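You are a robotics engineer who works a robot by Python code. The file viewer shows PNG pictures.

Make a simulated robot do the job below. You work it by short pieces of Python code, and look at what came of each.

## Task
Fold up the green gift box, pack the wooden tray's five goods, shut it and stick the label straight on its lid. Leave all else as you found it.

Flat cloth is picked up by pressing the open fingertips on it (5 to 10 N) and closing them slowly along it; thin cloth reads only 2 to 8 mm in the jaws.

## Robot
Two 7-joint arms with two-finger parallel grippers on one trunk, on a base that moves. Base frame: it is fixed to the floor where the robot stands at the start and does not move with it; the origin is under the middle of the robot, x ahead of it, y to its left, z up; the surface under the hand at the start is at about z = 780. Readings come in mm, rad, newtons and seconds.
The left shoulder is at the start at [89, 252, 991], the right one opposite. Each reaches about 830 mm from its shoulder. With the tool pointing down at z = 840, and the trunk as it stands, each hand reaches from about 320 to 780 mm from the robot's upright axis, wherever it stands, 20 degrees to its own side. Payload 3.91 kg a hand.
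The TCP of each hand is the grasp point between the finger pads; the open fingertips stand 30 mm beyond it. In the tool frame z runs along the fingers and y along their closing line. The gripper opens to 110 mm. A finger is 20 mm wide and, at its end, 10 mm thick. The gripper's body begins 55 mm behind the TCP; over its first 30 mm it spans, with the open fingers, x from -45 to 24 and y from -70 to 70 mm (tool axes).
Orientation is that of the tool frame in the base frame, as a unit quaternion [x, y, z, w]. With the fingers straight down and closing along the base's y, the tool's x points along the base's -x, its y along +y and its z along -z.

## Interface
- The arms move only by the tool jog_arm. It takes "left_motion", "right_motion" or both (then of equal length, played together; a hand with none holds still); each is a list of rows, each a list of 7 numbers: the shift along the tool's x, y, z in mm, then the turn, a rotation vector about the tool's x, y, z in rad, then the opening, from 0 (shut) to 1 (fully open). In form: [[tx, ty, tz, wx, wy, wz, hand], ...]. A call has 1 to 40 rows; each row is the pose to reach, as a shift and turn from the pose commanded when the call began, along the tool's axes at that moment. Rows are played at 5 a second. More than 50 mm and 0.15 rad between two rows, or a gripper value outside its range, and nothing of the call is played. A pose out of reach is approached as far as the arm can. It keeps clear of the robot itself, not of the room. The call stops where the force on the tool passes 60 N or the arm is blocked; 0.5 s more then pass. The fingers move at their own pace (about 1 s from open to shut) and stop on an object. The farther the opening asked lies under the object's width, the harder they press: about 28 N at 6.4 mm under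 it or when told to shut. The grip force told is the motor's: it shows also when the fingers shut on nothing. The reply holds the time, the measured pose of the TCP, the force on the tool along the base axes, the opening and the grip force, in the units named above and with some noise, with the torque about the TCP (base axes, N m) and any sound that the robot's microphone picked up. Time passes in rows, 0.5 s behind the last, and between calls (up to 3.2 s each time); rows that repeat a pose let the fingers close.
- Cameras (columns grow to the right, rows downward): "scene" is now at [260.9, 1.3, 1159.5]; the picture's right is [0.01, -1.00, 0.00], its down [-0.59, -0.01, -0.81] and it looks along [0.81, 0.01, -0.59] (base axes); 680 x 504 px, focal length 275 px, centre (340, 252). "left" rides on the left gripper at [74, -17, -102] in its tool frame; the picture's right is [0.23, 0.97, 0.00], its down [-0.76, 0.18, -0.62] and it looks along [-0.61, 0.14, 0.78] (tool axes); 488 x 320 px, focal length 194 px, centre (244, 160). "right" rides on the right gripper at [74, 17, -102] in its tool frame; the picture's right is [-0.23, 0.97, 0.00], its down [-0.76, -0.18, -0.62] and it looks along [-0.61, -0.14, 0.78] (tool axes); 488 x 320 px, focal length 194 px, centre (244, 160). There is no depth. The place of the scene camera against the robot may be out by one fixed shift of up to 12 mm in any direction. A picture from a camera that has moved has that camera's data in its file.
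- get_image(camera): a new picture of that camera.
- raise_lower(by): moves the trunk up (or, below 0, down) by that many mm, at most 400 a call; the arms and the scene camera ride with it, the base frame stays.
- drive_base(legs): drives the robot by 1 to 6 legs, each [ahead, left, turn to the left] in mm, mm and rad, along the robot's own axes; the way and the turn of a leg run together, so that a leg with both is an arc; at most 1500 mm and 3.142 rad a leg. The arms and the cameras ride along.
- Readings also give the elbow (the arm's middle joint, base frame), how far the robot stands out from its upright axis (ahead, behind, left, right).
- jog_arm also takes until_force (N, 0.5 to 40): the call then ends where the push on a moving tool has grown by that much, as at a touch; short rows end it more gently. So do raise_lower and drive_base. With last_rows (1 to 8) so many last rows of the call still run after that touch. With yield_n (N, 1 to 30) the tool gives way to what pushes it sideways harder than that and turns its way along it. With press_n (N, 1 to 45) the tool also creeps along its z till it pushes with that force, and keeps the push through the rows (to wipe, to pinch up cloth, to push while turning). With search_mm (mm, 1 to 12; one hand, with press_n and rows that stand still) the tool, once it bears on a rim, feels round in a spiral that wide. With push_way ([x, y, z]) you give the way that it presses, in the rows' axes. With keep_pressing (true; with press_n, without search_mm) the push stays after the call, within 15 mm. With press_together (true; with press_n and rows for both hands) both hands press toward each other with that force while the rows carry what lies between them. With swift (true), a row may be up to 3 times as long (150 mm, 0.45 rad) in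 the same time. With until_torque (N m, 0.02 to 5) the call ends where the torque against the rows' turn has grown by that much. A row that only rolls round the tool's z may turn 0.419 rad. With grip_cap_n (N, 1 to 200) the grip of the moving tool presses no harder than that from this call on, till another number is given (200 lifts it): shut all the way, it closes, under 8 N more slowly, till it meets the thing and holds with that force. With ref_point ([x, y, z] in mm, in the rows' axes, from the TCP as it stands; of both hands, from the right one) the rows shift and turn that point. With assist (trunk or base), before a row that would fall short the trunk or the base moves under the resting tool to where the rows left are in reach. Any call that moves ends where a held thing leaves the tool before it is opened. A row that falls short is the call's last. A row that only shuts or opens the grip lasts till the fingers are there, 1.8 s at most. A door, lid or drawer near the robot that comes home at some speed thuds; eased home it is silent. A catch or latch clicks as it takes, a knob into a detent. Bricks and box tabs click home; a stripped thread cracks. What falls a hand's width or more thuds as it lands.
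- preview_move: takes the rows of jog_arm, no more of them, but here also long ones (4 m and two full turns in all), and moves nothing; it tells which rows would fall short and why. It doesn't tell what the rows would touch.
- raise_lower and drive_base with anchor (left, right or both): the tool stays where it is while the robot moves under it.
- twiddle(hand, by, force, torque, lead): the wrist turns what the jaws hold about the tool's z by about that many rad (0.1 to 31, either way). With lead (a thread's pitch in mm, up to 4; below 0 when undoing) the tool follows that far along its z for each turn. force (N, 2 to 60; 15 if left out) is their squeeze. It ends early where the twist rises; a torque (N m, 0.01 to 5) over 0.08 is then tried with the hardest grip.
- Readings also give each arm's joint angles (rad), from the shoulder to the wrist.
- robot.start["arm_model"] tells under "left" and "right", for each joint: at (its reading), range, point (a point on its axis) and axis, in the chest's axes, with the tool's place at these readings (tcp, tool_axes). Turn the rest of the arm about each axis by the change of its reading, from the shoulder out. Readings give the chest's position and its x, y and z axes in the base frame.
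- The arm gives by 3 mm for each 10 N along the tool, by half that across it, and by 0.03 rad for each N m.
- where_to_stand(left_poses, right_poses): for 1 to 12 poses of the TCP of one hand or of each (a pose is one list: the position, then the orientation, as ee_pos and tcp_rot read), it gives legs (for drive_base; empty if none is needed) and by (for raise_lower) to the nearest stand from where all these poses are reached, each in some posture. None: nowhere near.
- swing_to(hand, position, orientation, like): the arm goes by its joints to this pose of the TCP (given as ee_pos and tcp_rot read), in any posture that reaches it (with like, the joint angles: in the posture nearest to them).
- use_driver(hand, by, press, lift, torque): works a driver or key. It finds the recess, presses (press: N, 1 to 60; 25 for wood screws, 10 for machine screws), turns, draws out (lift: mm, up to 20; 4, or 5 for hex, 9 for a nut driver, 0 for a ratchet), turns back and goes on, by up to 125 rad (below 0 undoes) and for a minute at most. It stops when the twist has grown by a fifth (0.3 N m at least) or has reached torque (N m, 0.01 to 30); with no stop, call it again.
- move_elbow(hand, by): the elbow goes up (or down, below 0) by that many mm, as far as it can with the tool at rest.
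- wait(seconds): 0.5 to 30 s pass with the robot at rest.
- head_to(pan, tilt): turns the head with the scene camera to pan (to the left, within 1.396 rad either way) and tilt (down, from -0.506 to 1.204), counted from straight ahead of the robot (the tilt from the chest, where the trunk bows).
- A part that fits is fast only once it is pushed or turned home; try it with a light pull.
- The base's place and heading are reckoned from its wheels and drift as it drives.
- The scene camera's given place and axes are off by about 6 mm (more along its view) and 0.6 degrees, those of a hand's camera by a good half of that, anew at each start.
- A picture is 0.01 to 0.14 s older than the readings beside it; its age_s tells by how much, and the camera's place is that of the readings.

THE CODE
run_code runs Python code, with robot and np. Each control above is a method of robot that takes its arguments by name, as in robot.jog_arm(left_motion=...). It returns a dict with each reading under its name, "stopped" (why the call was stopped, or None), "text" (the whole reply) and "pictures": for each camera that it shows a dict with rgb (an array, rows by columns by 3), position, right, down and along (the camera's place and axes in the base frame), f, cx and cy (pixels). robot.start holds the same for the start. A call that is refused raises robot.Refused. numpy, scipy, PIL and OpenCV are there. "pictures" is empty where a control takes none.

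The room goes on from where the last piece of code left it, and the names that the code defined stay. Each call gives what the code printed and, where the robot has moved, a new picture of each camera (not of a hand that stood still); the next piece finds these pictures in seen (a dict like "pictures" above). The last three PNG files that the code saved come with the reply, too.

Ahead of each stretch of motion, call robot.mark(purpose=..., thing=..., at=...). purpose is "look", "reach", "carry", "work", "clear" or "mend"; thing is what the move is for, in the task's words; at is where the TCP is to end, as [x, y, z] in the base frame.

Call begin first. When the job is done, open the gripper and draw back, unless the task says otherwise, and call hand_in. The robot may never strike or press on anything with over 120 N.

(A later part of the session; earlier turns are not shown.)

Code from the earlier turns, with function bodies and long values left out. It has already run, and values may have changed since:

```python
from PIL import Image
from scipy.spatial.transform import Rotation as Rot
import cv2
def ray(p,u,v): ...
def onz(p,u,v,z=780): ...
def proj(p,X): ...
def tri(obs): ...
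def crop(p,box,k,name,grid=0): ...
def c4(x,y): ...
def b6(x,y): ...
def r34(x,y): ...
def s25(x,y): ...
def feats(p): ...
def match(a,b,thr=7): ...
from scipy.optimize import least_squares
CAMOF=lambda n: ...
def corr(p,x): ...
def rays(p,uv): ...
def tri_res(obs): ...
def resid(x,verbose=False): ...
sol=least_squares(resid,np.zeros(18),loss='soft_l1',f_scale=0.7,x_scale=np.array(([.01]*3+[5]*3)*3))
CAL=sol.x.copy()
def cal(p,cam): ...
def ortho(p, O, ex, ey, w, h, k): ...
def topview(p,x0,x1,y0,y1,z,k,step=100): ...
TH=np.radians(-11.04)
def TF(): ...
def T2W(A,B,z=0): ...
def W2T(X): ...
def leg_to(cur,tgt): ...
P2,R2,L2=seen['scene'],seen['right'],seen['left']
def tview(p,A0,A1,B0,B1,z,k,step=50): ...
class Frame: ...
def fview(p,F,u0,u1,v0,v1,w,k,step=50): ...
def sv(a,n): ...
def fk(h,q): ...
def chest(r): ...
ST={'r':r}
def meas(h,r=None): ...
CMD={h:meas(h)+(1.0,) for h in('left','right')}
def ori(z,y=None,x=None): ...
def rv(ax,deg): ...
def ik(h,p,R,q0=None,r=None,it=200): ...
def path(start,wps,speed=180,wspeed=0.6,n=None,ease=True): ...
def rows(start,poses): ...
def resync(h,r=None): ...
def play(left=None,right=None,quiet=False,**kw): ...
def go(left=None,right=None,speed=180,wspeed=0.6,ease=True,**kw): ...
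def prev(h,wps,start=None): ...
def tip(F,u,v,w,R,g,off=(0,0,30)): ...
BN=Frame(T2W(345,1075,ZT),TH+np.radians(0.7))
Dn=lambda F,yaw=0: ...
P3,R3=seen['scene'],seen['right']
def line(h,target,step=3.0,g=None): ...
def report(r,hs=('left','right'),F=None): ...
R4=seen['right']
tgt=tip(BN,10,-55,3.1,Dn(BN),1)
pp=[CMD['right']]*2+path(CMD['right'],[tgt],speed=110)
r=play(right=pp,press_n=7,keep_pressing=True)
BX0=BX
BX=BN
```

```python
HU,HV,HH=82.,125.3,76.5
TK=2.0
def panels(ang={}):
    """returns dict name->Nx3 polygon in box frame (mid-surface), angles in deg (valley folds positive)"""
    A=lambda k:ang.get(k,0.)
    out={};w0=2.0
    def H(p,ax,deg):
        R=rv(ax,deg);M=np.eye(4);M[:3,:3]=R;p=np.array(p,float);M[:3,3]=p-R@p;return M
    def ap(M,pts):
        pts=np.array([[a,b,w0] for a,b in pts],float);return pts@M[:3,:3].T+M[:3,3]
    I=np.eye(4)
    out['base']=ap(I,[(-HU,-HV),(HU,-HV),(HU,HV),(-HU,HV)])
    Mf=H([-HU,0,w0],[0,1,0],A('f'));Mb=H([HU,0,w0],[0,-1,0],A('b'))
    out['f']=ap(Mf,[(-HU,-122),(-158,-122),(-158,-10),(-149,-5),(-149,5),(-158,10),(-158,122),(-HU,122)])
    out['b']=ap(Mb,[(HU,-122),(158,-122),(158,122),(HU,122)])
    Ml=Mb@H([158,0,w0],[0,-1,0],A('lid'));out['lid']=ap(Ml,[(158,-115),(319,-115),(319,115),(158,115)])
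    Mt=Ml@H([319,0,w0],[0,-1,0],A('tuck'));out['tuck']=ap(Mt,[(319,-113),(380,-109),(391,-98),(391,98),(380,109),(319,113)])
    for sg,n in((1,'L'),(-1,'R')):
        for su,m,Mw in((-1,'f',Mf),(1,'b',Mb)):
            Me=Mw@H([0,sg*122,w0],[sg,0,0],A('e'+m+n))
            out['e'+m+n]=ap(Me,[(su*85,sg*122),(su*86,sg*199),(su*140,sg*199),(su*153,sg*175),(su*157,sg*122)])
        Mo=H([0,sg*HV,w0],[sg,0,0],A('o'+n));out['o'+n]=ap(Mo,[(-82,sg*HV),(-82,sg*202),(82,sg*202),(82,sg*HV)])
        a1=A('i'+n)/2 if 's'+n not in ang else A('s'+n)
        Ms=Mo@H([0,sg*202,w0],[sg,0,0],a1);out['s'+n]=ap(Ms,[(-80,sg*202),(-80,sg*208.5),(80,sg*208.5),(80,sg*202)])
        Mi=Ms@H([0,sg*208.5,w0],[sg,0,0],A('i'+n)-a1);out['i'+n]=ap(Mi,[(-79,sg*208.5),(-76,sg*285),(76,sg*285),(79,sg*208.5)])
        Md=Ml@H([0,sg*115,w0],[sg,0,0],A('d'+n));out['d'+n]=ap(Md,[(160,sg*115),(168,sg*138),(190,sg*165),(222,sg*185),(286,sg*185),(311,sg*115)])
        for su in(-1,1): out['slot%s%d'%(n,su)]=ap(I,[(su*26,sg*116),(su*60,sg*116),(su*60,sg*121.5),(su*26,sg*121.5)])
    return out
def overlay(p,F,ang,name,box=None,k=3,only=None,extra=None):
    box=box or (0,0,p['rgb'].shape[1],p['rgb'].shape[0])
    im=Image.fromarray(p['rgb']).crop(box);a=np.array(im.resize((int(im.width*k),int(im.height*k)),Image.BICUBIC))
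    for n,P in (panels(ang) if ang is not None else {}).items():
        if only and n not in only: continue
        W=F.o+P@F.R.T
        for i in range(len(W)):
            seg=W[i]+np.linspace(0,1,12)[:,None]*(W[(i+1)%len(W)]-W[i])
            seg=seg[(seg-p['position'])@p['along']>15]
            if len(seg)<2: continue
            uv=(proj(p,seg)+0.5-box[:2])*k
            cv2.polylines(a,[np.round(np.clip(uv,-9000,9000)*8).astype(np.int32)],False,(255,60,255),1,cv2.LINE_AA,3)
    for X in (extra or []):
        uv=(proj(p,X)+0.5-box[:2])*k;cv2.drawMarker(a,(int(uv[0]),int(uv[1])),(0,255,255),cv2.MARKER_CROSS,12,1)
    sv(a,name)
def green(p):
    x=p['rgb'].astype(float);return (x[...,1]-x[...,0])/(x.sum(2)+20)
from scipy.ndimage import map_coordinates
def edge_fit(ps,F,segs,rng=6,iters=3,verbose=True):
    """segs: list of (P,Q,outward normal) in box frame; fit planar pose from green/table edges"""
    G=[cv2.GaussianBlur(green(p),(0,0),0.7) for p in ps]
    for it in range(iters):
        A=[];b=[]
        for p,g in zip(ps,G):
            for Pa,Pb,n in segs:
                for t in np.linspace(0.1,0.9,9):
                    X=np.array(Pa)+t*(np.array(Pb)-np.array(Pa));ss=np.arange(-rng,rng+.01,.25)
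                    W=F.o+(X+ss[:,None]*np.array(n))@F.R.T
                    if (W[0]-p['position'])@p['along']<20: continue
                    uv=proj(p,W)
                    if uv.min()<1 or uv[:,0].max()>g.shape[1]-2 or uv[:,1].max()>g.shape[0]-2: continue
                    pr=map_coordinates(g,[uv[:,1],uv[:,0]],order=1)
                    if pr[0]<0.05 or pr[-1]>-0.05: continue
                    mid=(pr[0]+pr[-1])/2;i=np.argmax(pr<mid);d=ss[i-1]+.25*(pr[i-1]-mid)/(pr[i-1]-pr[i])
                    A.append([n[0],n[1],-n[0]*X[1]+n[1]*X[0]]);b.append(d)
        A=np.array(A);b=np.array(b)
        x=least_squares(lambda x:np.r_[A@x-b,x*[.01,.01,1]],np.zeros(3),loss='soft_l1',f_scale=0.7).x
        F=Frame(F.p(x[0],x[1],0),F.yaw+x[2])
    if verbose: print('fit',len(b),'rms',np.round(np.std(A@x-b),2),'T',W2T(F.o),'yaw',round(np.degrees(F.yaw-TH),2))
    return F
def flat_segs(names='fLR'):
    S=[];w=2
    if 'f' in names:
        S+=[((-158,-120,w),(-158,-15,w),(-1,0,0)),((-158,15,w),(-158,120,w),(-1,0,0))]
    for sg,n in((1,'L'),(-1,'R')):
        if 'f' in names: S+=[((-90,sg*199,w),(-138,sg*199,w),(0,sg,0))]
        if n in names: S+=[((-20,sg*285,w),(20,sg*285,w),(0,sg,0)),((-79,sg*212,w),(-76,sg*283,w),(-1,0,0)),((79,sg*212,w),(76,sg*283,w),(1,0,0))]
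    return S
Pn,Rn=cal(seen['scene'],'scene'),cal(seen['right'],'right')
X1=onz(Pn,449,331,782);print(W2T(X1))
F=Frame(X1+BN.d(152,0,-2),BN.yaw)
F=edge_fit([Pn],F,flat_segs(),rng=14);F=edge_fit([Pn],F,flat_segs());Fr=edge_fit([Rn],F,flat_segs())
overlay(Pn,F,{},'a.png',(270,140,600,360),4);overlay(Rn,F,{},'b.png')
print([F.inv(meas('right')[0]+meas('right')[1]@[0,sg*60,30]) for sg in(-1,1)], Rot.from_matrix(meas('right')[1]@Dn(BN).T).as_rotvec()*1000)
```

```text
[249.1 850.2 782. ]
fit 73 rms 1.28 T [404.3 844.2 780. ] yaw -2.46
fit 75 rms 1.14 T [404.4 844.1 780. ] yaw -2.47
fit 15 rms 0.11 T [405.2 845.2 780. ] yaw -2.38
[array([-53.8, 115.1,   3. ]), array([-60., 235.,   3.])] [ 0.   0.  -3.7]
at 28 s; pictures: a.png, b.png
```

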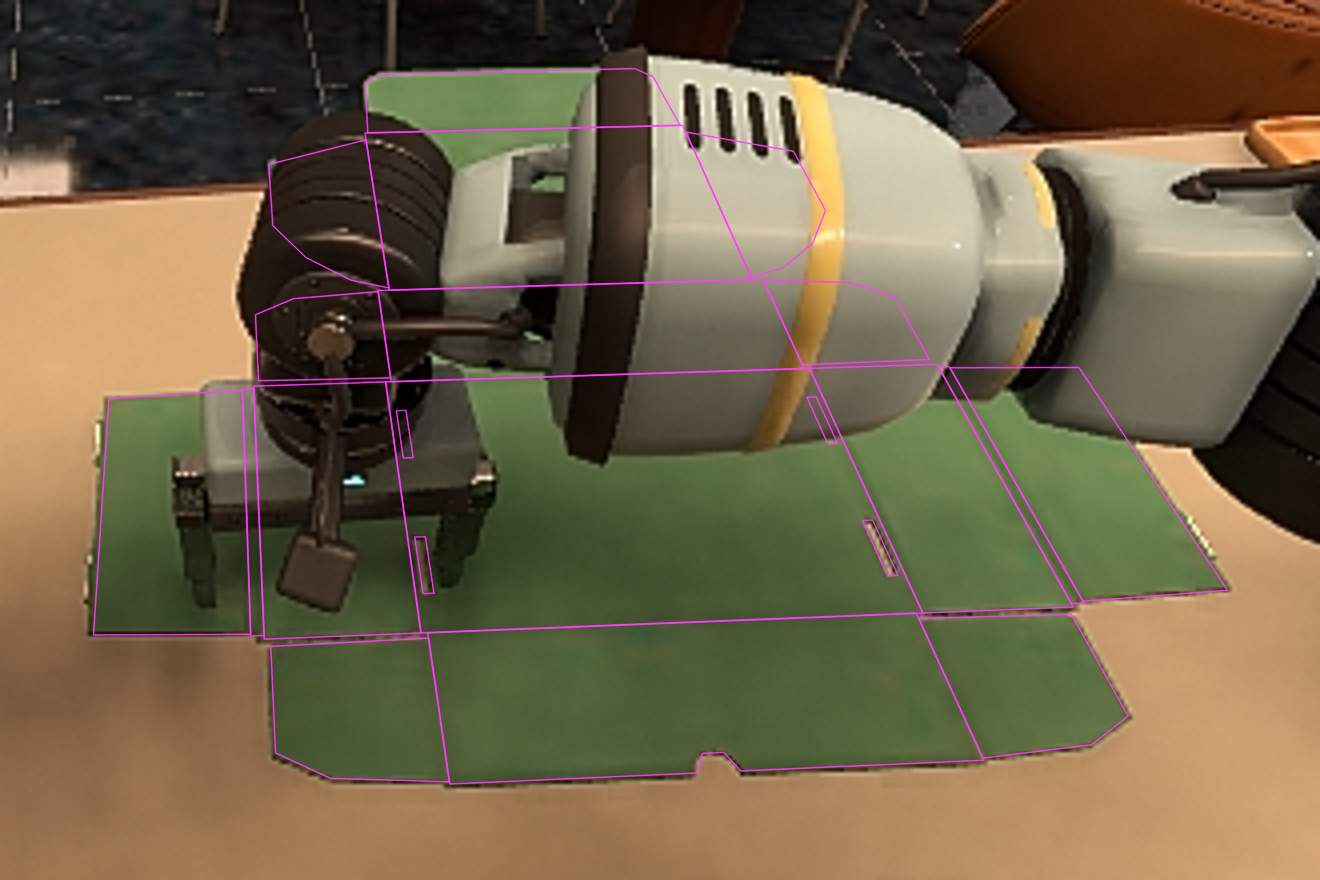

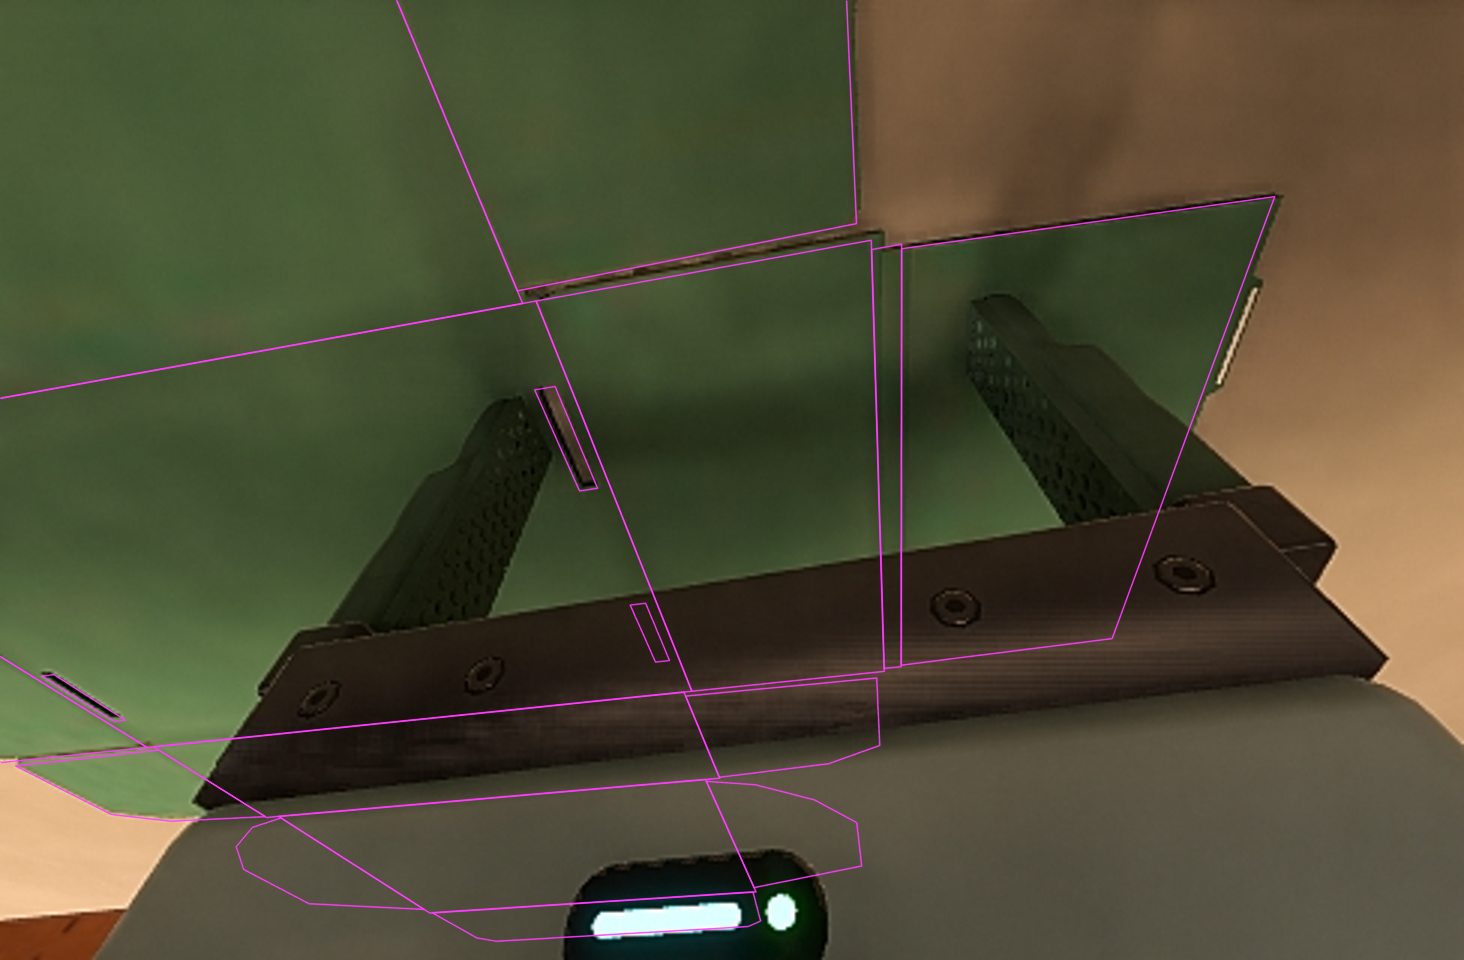

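```python
BX=Frame((F.o+Fr.o)/2,(F.yaw+Fr.yaw)/2)
robot.mark(purpose="mend",thing="green gift box",at=list(tip(BX,10,-50,3,Dn(BX),1)[0]))
p0,R0_,_=CMD['right']
r=go(right=[(p0+[0,0,14]+BX.d(4,-15),R0_,1),tip(BX,5,-30,22,Dn(BX),1),tip(BX,10,-50,6,Dn(BX),1)],speed=200)
R5=seen['right']
robot.mark(purpose="carry",thing="green gift box",at=list(tip(BN,10,-50,3,Dn(BN),1)[0]))
r=play(right=[CMD['right']]*5,press_n=15,keep_pressing=True)
p0,R0_,_=CMD['right']
t=tip(BN,10,-50,0,Dn(BN),1);t[0][2]=p0[2]
mid=(p0+(t[0]-p0)*0.35,Rot.from_rotvec(Rot.from_matrix(t[1]@R0_.T).as_rotvec()*0.35).as_matrix()@R0_,1)
r=play(right=path(CMD['right'],[mid],speed=60),press_n=15,keep_pressing=True)
```

```text
right: tcp[  9.5 -51.2  36.9] tip[  9.5 -51.    6.9] F[ 0.4  0.9 -0.7] T[0.02, 0.04, -0.01] w110.0 g0.0 q[1.81, 0.82, -1.55, 1.56, -1.74, 1.4, -2.34] elbT[ 174.1  604.  1061.3]
 right: tcp[ 10.4 -51.4  33. ] tip[ 10.5 -51.4   3. ] F[-2.6 -1.5 15.7] T[-0.14, 0.16, -0.02] w110.0 g0.2 q[1.8, 0.81, -1.56, 1.56, -1.75, 1.4, -2.33] elbT[ 176.7  602.6 1058.9]
  >> ['left_mean force: [-0.09, -0.52, 0.0]', 'right_mean force: [-2.49, -0.57, 12.01]', 'right_still pressing with: 15']
 right: tcp[-11.7  27.5  33.7] tip[-11.6  27.5   3.7] F[ 2.5 -4.9 12.9] T[-0.33, 0.01, -0.19] w110.0 g0.4 q[1.8, 0.68, -1.56, 1.63, -1.79, 1.43, -2.14] elbT[ 197.8  635.6 1052. ]
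  >> ['right_still pressing with: 15']
at 33 s; pictures: scene, right
```

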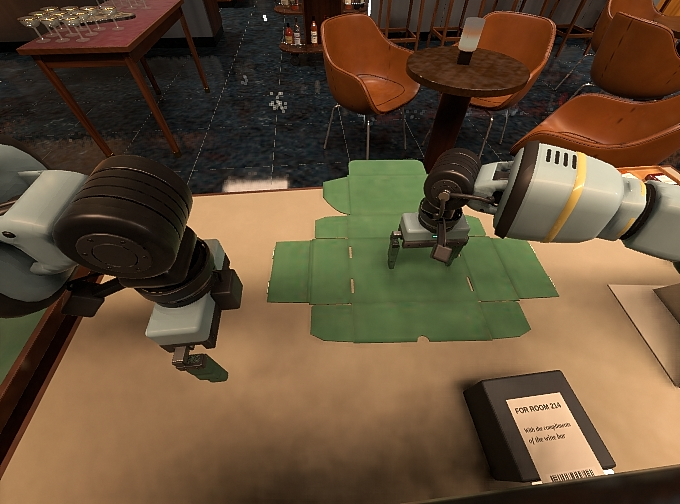

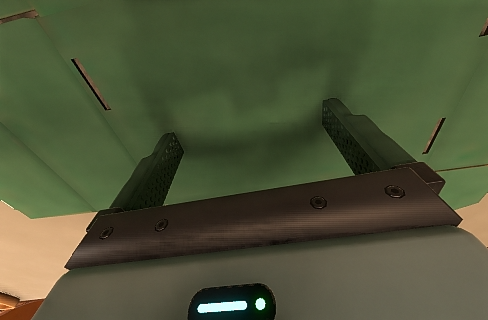

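```python
Pn,Rn=cal(seen['scene'],'scene'),cal(seen['right'],'right')
X1=onz(Pn,424,339,782)
F=Frame(X1+BX.d(152,0,-2),BX.yaw)
F=edge_fit([Pn],F,flat_segs(),rng=14);F=edge_fit([Pn],F,flat_segs())
print(BX.inv(F.o),F.inv(meas('right')[0]))
```

```text
fit 81 rms 1.23 T [394.2 891.1 780. ] yaw -3.73
fit 77 rms 1.02 T [394.4 890.8 780. ] yaw -3.75
[-12.4  45.6   0. ] [  1.1 -18.1  33.7]
at 33 s; pictures: none, as the robot has not moved
```

```python
BX=F
RLf=rv(BX.d(0,1,0),-3)@Dn(BX,-90)   # tool leans so that the near finger is the low one
print(np.round(BX.R.T@RLf,3).tolist())
def pad(F,u,v,w,R,g,side):
    """pose with the inner tip edge of finger 'side' (tool y sign) at (u,v,w)"""
    return (F.p(u,v,w)-R@np.array([0,side*g*55,30.]),R,g)
p0,R0_,_=CMD['right']
robot.mark(purpose="reach",thing="green gift box",at=list(tip(BX,15,-55,3,Dn(BX),1)[0]))
r=go(right=[(meas('right')[0]+[0,0,7],R0_,1),tip(BX,15,-55,9,Dn(BX),1),tip(BX,15,-55,3,Dn(BX),1)],speed=90)
r=play(right=[CMD['right']]*4,press_n=25,keep_pressing=True)
t=pad(BX,-166,92,7,RLf,1,-1)
print([BX.inv(t[0]+t[1]@[0,sg*55,30]) for sg in(-1,1)])
prev('left',[pad(BX,-166,110,50,RLf,1,-1),t,pad(BX,-140,92,52,RLf,1,-1),pad(BX,-82,92,76,RLf,1,-1),pad(BX,-50,92,60,RLf,1,-1)])
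```

```text
[[-0.0, 0.999, 0.052], [1.0, 0.0, -0.0], [-0.0, 0.052, -0.999]]
 right: tcp[ 14.5 -54.   33.9] tip[ 14.5 -54.    3.9] F[-0.5  1.8  5.9] T[-0.31, -0.01, -0.01] w109.9 g0.2 q[1.79, 0.74, -1.54, 1.6, -1.77, 1.42, -2.21] elbT[ 187.9  623.3 1053.7]
 right: tcp[ 14.4 -54.1  33.7] tip[ 14.5 -54.1   3.7] F[-4.3 -0.3 25.6] T[-0.39, 0.21, -0.05] w109.9 g0.2 q[1.79, 0.74, -1.54, 1.59, -1.77, 1.42, -2.21] elbT[ 191.   621.6 1054.2]
  >> ['left_mean force: [-0.18, -0.06, -0.08]', 'right_mean force: [-3.0, 0.79, 19.79]', 'right_still pressing with: 25']
[array([-166.,   92.,    7.]), array([-56.2,  92. ,  12.8])]
left every row is in reach
at 36 s; pictures: scene, right
```

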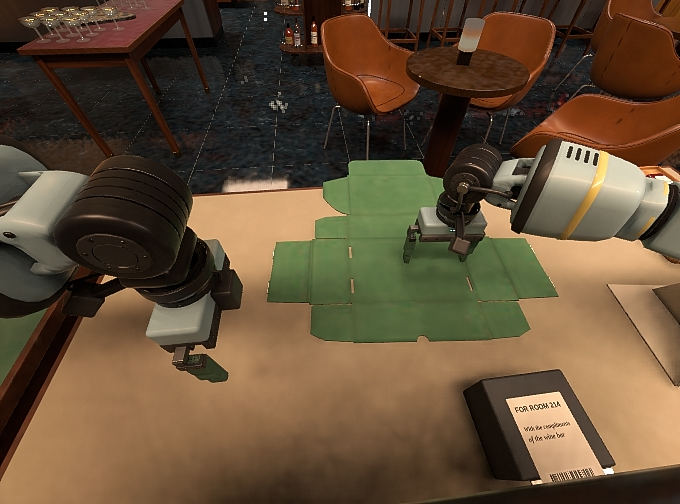

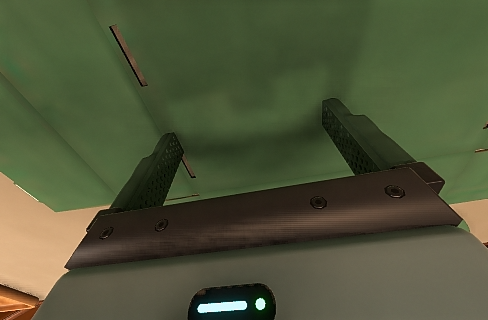

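```python
R6=seen['right']
BX=edge_fit([cal(seen['scene'],'scene')],BX,flat_segs())
t=pad(BX,-166,92,7,RLf,1,-1)
robot.mark(purpose="reach",thing="front wall of the green gift box",at=list(t[0]))
r=go(left=[pad(BX,-166,115,45,RLf,1,-1),t],speed=180)
r=play(left=line('left',pad(BX,-166,92,-4,RLf,1,-1),1.5),until_force=2.5)
def padpos(h,side,F=None):
    p,R=meas(h);return (F or BX).inv(p+R@np.array([0,side*ST['r'][h+'_grip_width']/2,30]))
print(padpos('left',-1))
Ln=cal(seen['left'],'left') if False else cal(r['pictures']['left'],'left')
overlay(Ln,BX,{},'a.png',k=3)
```

```text
fit 84 rms 1.08 T [393.6 891.3 780. ] yaw -3.84
 left: tcp[-110.9   93.3   38.7] tip[-109.3   93.2    8.7] F[-0.8  0.6 -0.7] T[-0.04, -0.04, 0.02] w110.1 g0.1 q[1.87, -0.01, -1.7, 1.55, 1.33, -1.43, -0.05] elbT[ 251.6 1296.7 1056.8]
  >> ['right_still pressing with: 25']
 left: tcp[-111.6   91.6   33.1] tip[-110.1   91.4    3.1] F[ 0.4 -0.3  0.8] T[-0.03, 0.02, 0.03] w110.1 g0.1 q[1.85, -0.02, -1.71, 1.54, 1.32, -1.42, -0.06] elbT[ 249.2 1296.2 1051.2]
  >> ['right_still pressing with: 25', "stopped in row 7 (left hand): the force on the tool changed by as much as was asked; the commanded pose now lies on the row's line, as far along as the tool got"]
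[-165.    91.2    0.3]
Traceback (most recent call last):
  File "code24", line 11, in <module>
    Ln=cal(seen['left'],'left') if False else cal(r['pictures']['left'],'left')
                                                  ~~~~~~~~~~~~~^^^^^^^^
KeyError: 'left'
at 40 s; pictures: scene, left
```

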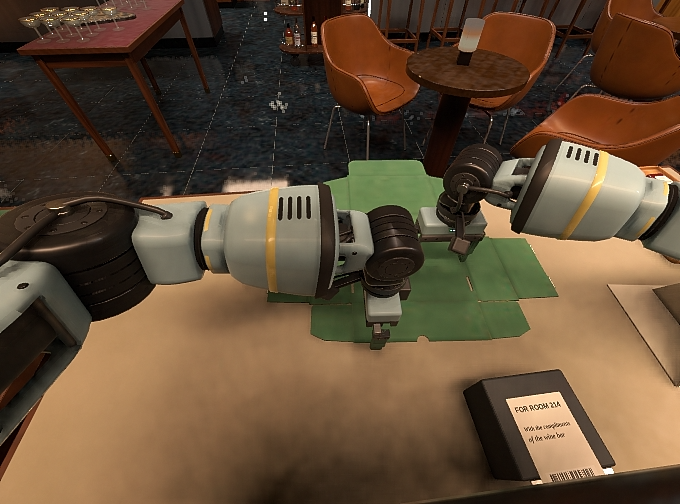

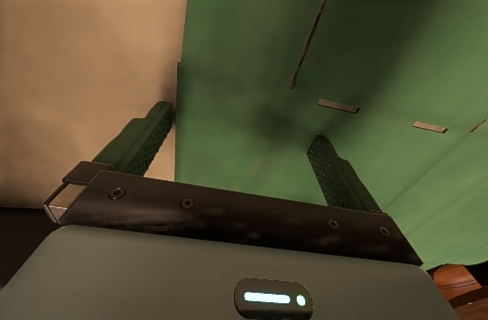

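```python
L6=seen['left']
def img(cam):
    return cal(robot.get_image(camera=cam)['pictures'][cam],cam)
robot.mark(purpose="work",thing="front wall of the green gift box",at=list(pad(BX,-154,92,22,RLf,1,-1)[0]))
r=play(left=line('left',pad(BX,-152,91.5,0.5,RLf,1,-1),1.5),until_force=4)
print(padpos('left',-1))
if r['stopped']:
    p0,R0_,g0=CMD['left']
    pp=[CMD['left']]*3+[(p0+BX.d(76*(1-np.cos(a)),0,76*np.sin(a)),R0_,g0) for a in np.radians([1,2.5,5,8,12,16])]
    r=play(left=pp,press_n=9,push_way=list(R0_.T@BX.d(1,0,0)))
    print(padpos('left',-1))
```

```text
left: tcp[-109.9   92.    34. ] tip[-108.3   91.9    4. ] F[-0.8  1.8  0.2] T[0.03, 0.07, -0.03] w110.1 g0.1 q[1.85, -0.02, -1.71, 1.53, 1.32, -1.42, -0.07] elbT[ 248.4 1294.3 1052.1]
  >> ['right_still pressing with: 25', "stopped in row 4 (left hand): the force on the tool changed by as much as was asked; the commanded pose now lies on the row's line, as far along as the tool got"]
[-163.3   91.7    1.1]
 left: tcp[-97.9  92.2  53.7] tip[-96.3  92.   23.7] F[-0.3  0.   0.5] T[0.01, -0.02, -0.01] w110.1 g0.1 q[1.88, -0.02, -1.67, 1.51, 1.35, -1.45, -0.09] elbT[ 252.3 1295.2 1062. ]
  >> ['right_still pressing with: 25']
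[-151.3   91.8   20.8]
at 44 s; pictures: scene, left
```

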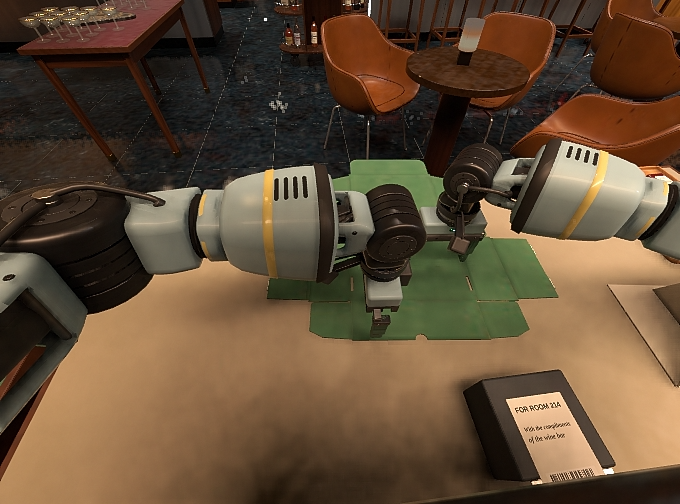

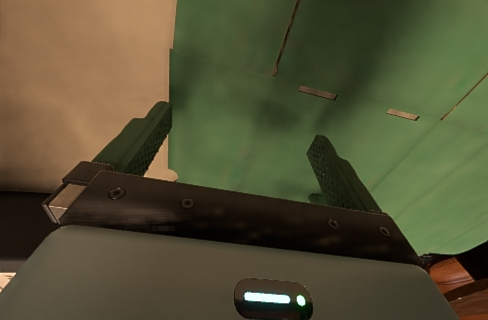

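```python
Pn,Ln=cal(seen['scene'],'scene'),cal(seen['left'],'left')
overlay(Pn,BX,{},'a.png',(260,220,580,360),5)
overlay(Ln,BX,{},'b.png',k=3)
crop(Ln,(100,20,300,200),6,'c.png')
print(tri([(Pn,420.5,334),(Ln,178,177)]))
print(BX.inv(tri([(Pn,420.5,334),(Ln,178,177)])[0]))
```

```text
(array([736.1, 325.6, 787.5]), [[-1.4, 2.3], [2.8, 3.6]])
[-152.8    7.1    7.5]
at 44 s; pictures: a.png, b.png, c.png
```

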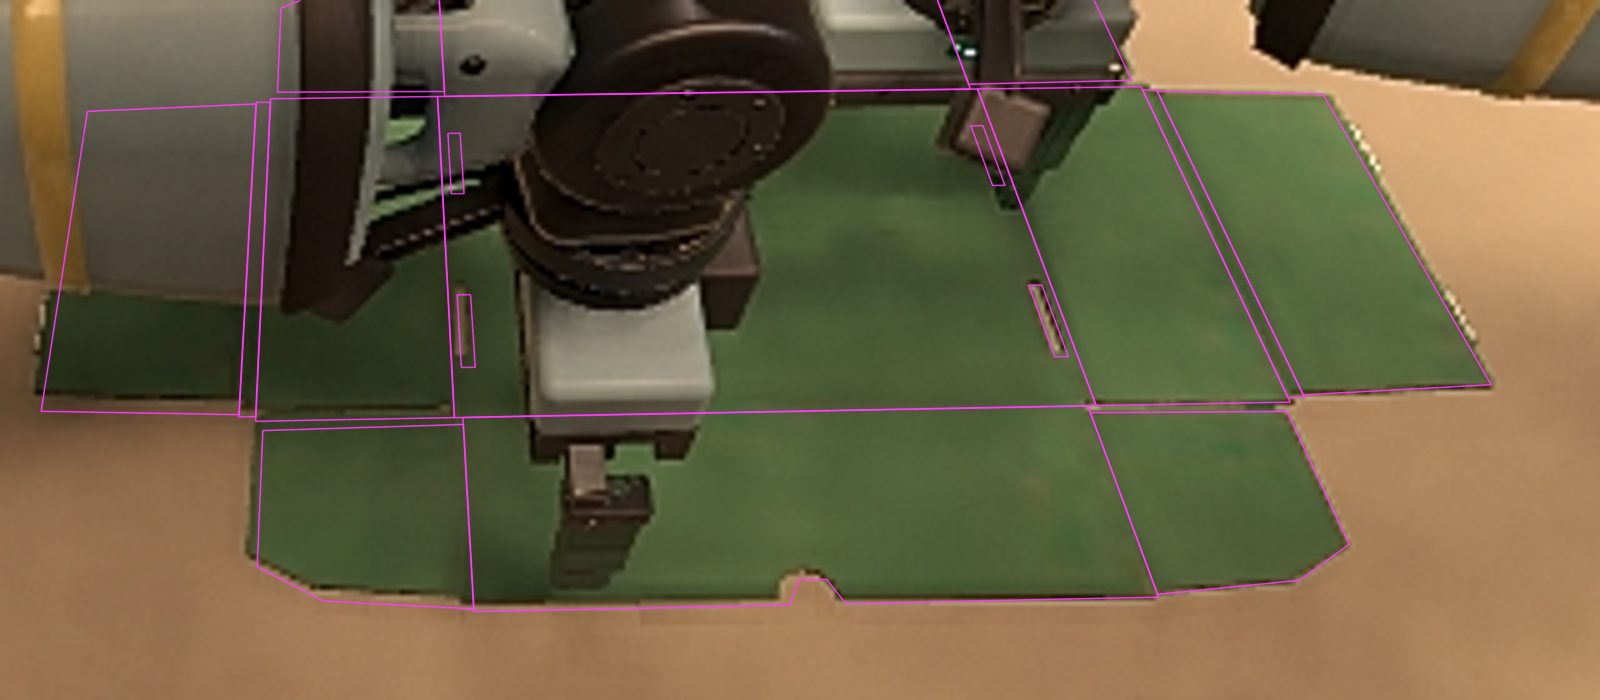

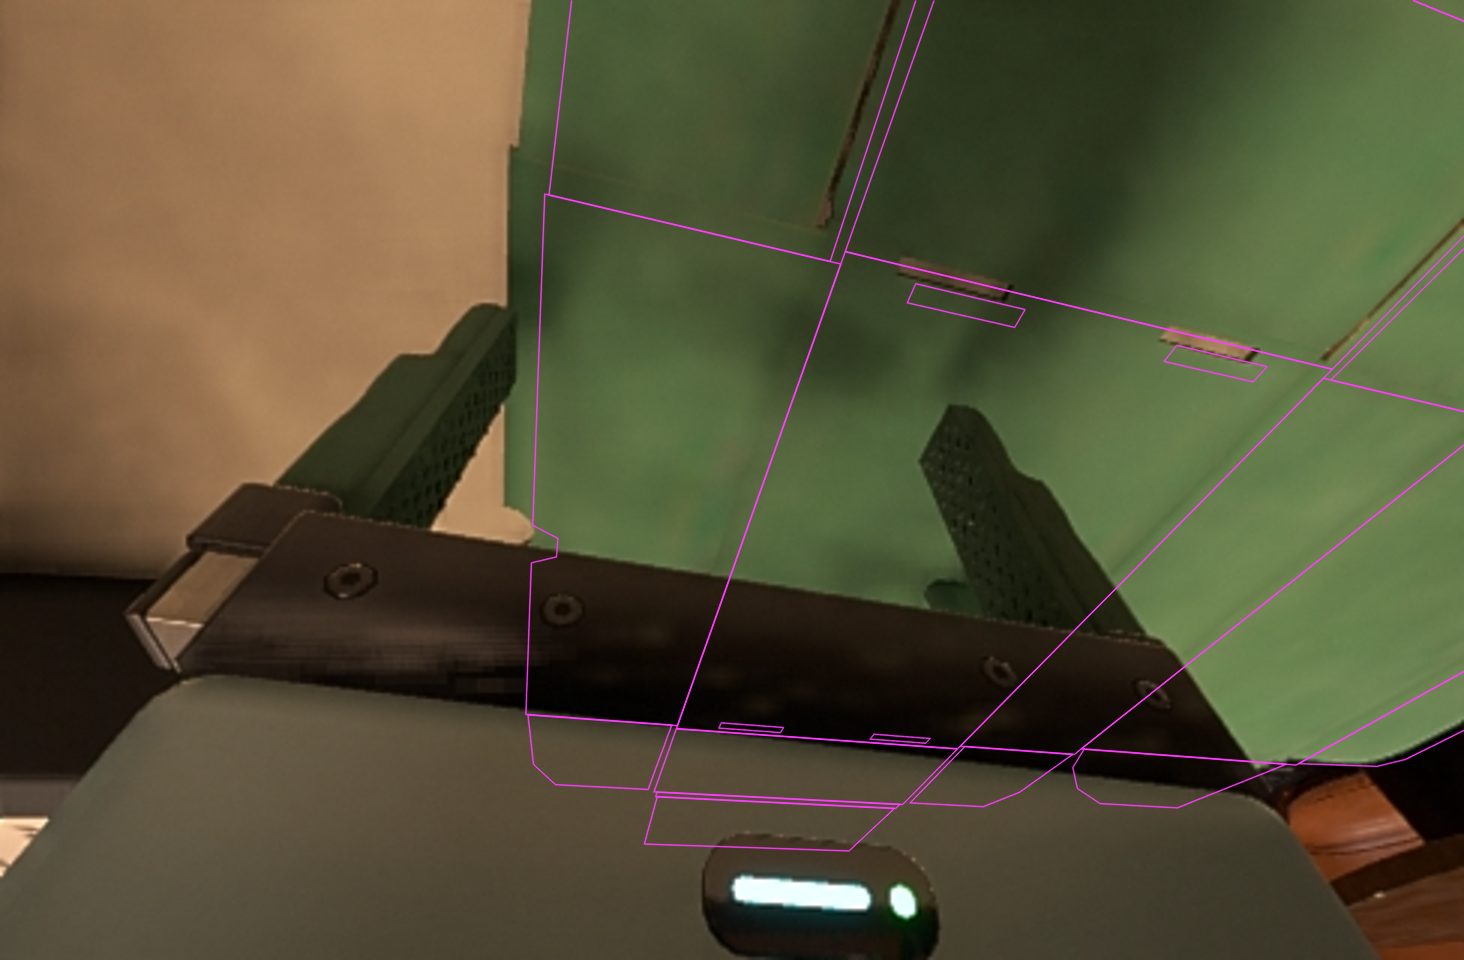

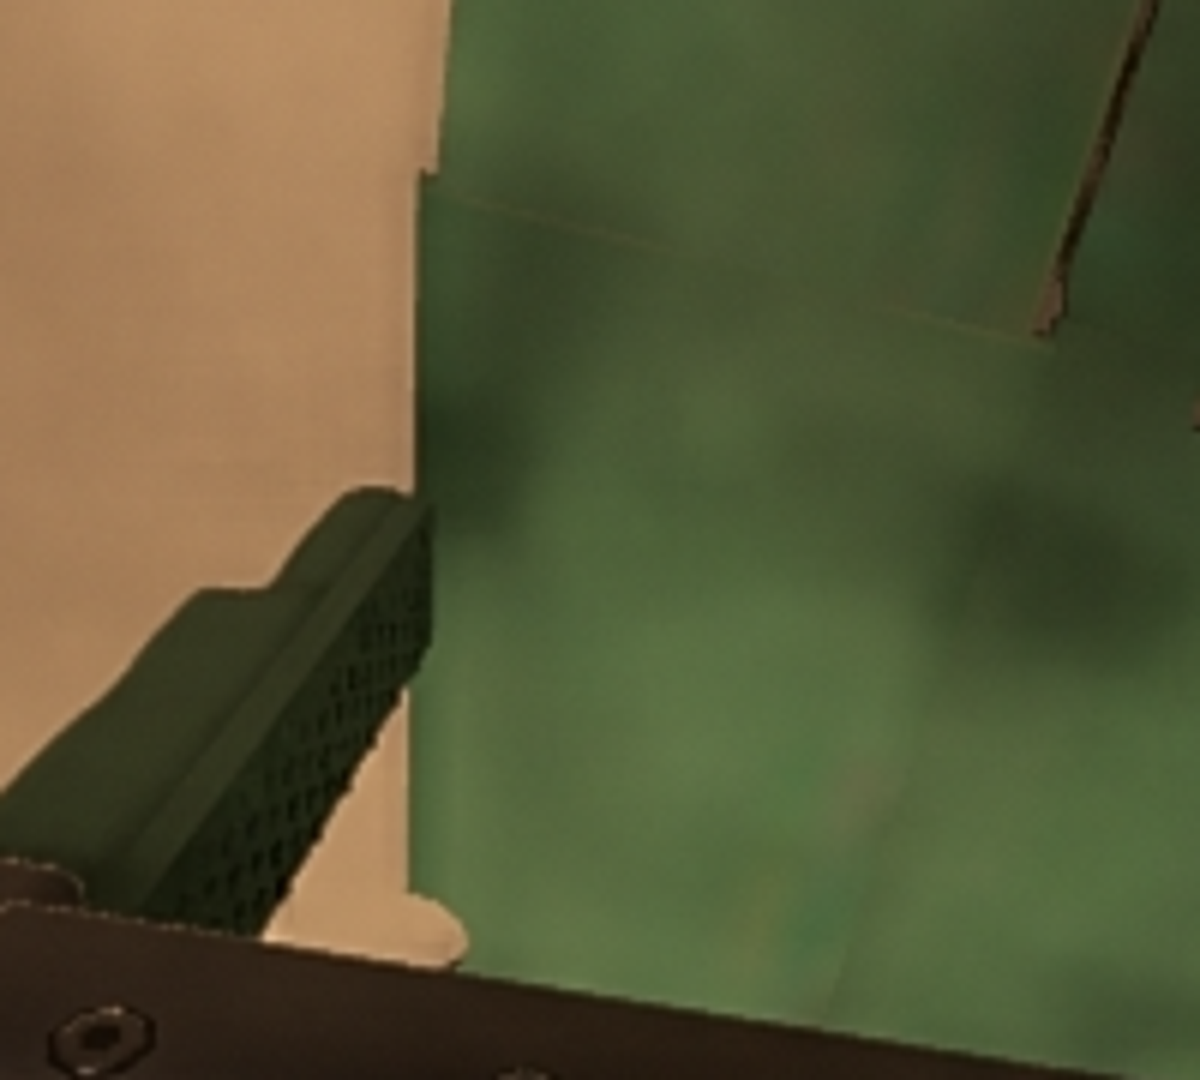

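```python
L7=seen['left'];P7=seen['scene']
def tools(p,h,r=None):
    pt,R=meas(h,r); return [pt+R@np.array([sx*10,sy*55,30]) for sy in(-1,1) for sx in(-1,1)]
overlay(L7,BX,None,'a.png',(130,85,360,175),7,extra=tools(L7,'left'))
rr=robot.get_image(camera='right');R7=rr['pictures']['right']
overlay(R7,BX,None,'b.png',(130,85,360,175),7,extra=tools(R7,'right'))
overlay(P7,BX,None,'c.png',(350,190,500,350),8,extra=tools(R7,'right')+tools(L7,'left'))
print([proj(L7,X) for X in tools(L7,'left')],[proj(R7,X) for X in tools(R7,'right')])
print([proj(cal(L7,'left'),X) for X in tools(L7,'left')],[proj(cal(R7,'right'),X) for X in tools(R7,'right')])
```

```text
[array([171.8, 128. ]), array([171.9, 103.7]), array([304.2, 153.8]), array([314.6, 134. ])] [array([182.5, 150.1]), array([171.9, 129.9]), array([315.6, 123.6]), array([315.5,  98.8])]
[array([183.1, 126.9]), array([184.3, 102.8]), array([313.2, 153.3]), array([324.4, 133.7])] [array([190.1, 144.5]), array([179.7, 123. ]), array([329.4, 116.3]), array([330.6,  89.8])]
at 44 s; pictures: a.png, b.png, c.png
```

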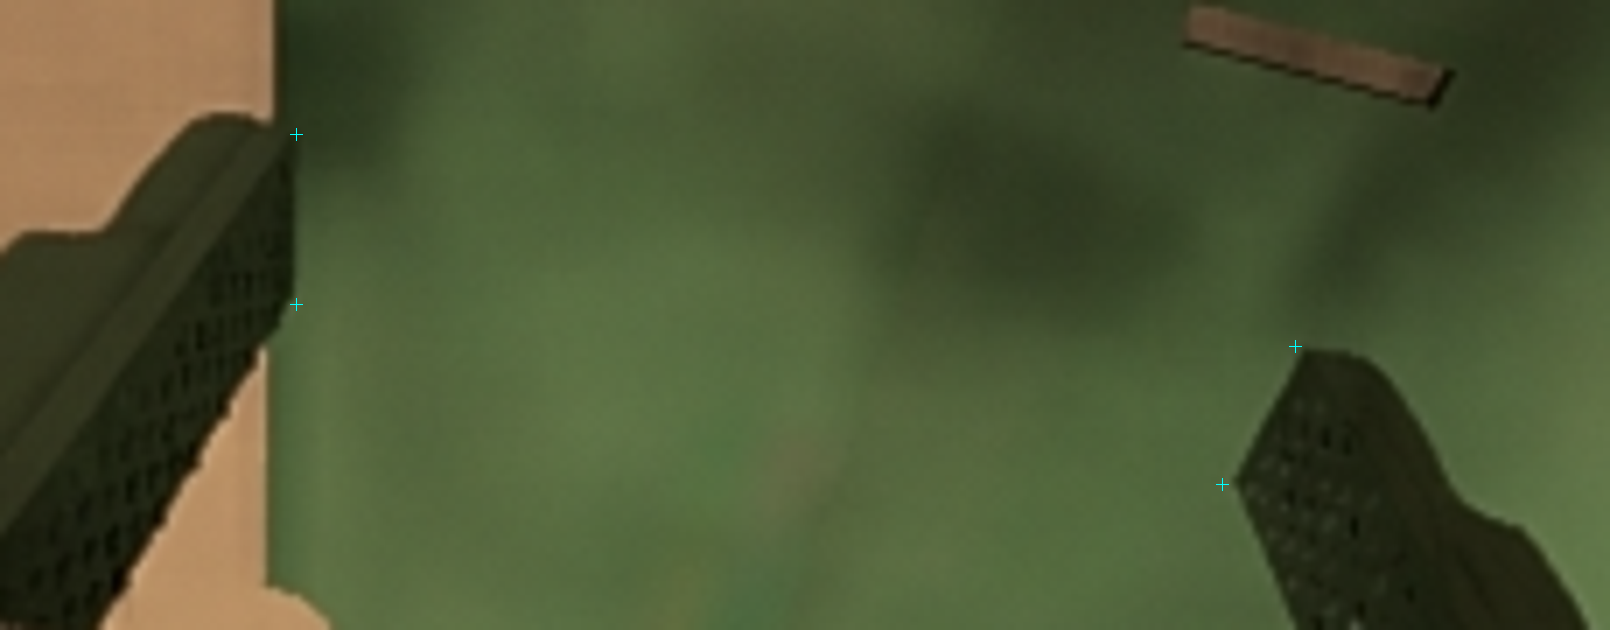

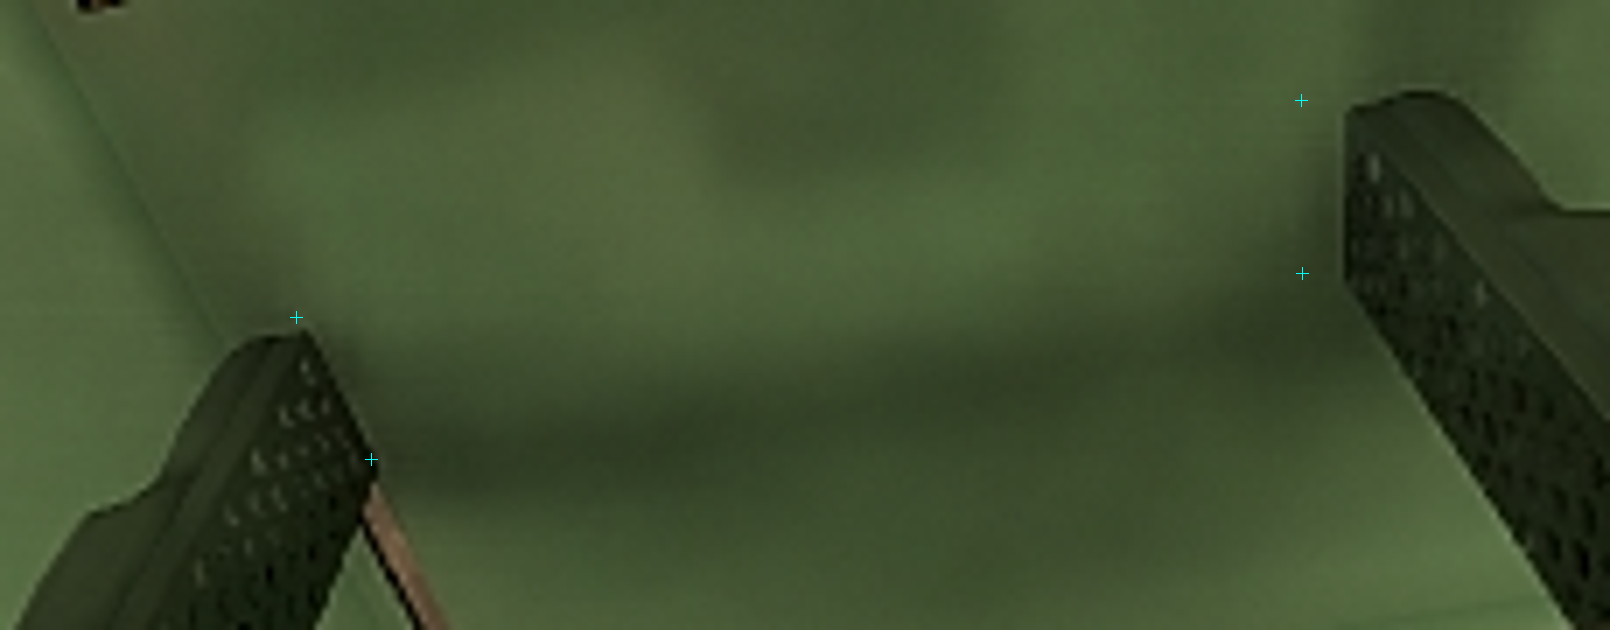

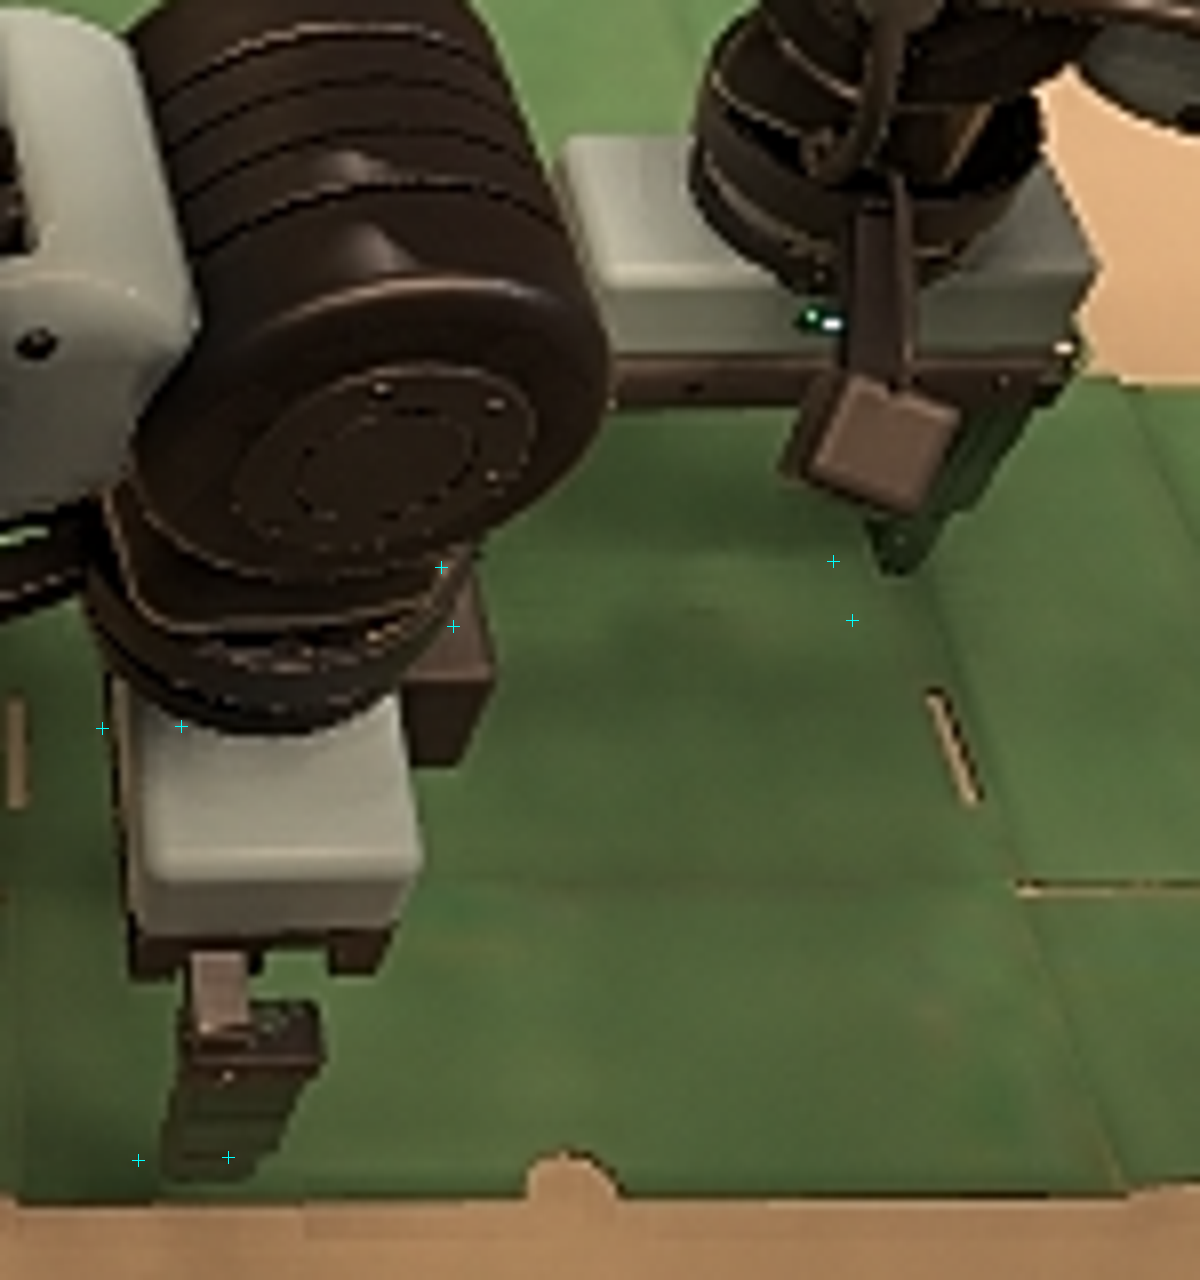

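```python
def slot_px(p,F,su,sv_,R=16):
    k=4;c=np.array([su*42.9,sv_*118.9])
    uv=proj(p,F.p(c[0],c[1],3))
    if not(8<uv[0]<p['rgb'].shape[1]-8 and 8<uv[1]<p['rgb'].shape[0]-8): return None
    a=ortho(p,F.p(c[0]+34,c[1]+R,3),F.d(0,-1),F.d(-1,0),2*R,68,k).astype(float)
    med=np.median(a.reshape(-1,3),0)
    if (med[1]-med[0])/med.sum()<0.05: return None
    ch=(a[...,1]-a[...,0])/(a.sum(2)+5);chm=(med[1]-med[0])/med.sum()
    m=(ch<0.02)|(a[...,1]<0.55*med[1])
    m=cv2.morphologyEx(m.astype(np.uint8),cv2.MORPH_CLOSE,np.ones((5,5)))
    n,lab,st,ce=cv2.connectedComponentsWithStats(m)
    best=None
    for i in range(1,n):
        w,h=st[i,2]/k,st[i,3]/k
        if 30<h<42 and 3<w<11: best=i
    if best is None: return None
    cu,cv=c[0]+34-ce[best][1]/k,c[1]+R-ce[best][0]/k
    return proj(p,F.p(cu,cv,3))
states={0:(BX0,[('scene',P2),('right',R2),('left',L2),('scene',P3),('right',R3),('right',R4)]),
        1:(BX,[('right',R6),('left',L6)]),2:(BX,[('scene',P7),('left',L7),('right',R7)])}
SO=[]
for k_,(F_,lst) in states.items():
    for cam,p in lst:
        for su in(-1,1):
            for sv_ in(-1,1):
                uv=slot_px(cal(p,cam),F_,su,sv_)
                if uv is not None: SO.append((k_,cam,p,su,sv_,uv))
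print([(o[0],o[1],o[3],o[4]) for o in SO])
pl,Rl=meas('left');pr_,Rr=meas('right',rr)
FING=[('left',L7,pl,Rl,(1,-1),(171.1,103.6)),('left',L7,pl,Rl,(-1,-1),(171.8,125.9)),('left',L7,pl,Rl,(1,1),(315.9,134.5)),('left',L7,pl,Rl,(-1,1),(305.9,153.5)),
      ('right',R7,pr_,Rr,(1,-1),(173.1,131.4)),('right',R7,pr_,Rr,(-1,-1),(183.6,151.4)),('right',R7,pr_,Rr,(1,1),(321.6,100.2)),('right',R7,pr_,Rr,(-1,1),(321.5,124.5)),
      ('scene',P7,pr_,Rr,(1,-1),(459.9,261.4)),('scene',P7,pl,Rl,(0,-64/55),(375.4,337))]
CI={'scene':0,'right':1,'left':2}
def resid2(x,verbose=False):
    out=[resid(x[:18])]
    cc=lambda p,cam:corr(p,x[6*CI[cam]:6*CI[cam]+6])
    for cam,p,pt,R,(a,b),uv in FING:
        e=proj(cc(p,cam),pt+R@[a*9.5,b*55,30])-uv;out.append(e*2)
        if verbose: print('f',cam,e)
    for k_,cam,p,su,sv_,uv in SO:
        F0=states[k_][0];y=x[20+3*k_:23+3*k_];F_=Frame(F0.p(y[0],y[1]),F0.yaw+y[2])
        e=proj(cc(p,cam),F_.p(su*(42.9+x[18]),sv_*(118.9+x[19]),3))-uv;out.append(e*1.5)
        if verbose: print(k_,cam,su,sv_,e)
    out.append(x[20:]*np.tile([.01,.01,1],3))
    return np.concatenate(out)
x0=np.r_[CAL,np.zeros(11)]
sol=least_squares(resid2,x0,loss='soft_l1',f_scale=1.0,x_scale=np.r_[([.01]*3+[5]*3)*3,1,1,[3,3,.01]*3])
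_=resid2(sol.x,True)
for i in range(3): print(np.degrees(sol.x[6*i:6*i+3]).round(2).tolist(),sol.x[6*i+3:6*i+6])
print(np.round(sol.x[18:],3).tolist())
```

```text
[(0, 'scene', -1, -1), (0, 'scene', -1, 1), (0, 'scene', 1, -1), (0, 'scene', 1, 1), (0, 'right', -1, -1), (0, 'right', -1, 1), (0, 'right', 1, -1), (0, 'right', 1, 1), (0, 'left', 1, 1), (0, 'scene', -1, -1), (0, 'scene', -1, 1), (0, 'scene', 1, -1), (0, 'scene', 1, 1), (0, 'right', -1, -1), (0, 'right', 1, -1), (0, 'right', -1, -1), (1, 'right', -1, -1), (1, 'left', -1, 1), (1, 'left', 1, 1), (2, 'scene', -1, -1), (2, 'scene', -1, 1), (2, 'left', -1, 1), (2, 'left', 1, 1), (2, 'right', -1, -1)]
Traceback (most recent call last):
  File "code28", line 30, in <module>
    pl,Rl=meas('left');pr_,Rr=meas('right',rr)
                              ~~~~^^^^^^^^^^^^
  File "code16", line 4, in meas
    r=r or ST['r']; return np.array(r[h+'_ee_pos'],float),Rot.from_quat(r[h+'_tcp_rot']).as_matrix()
                                    ~^^^^^^^^^^^^^
KeyError: 'right_ee_pos'
at 44 s; pictures: none, as the robot has not moved
```

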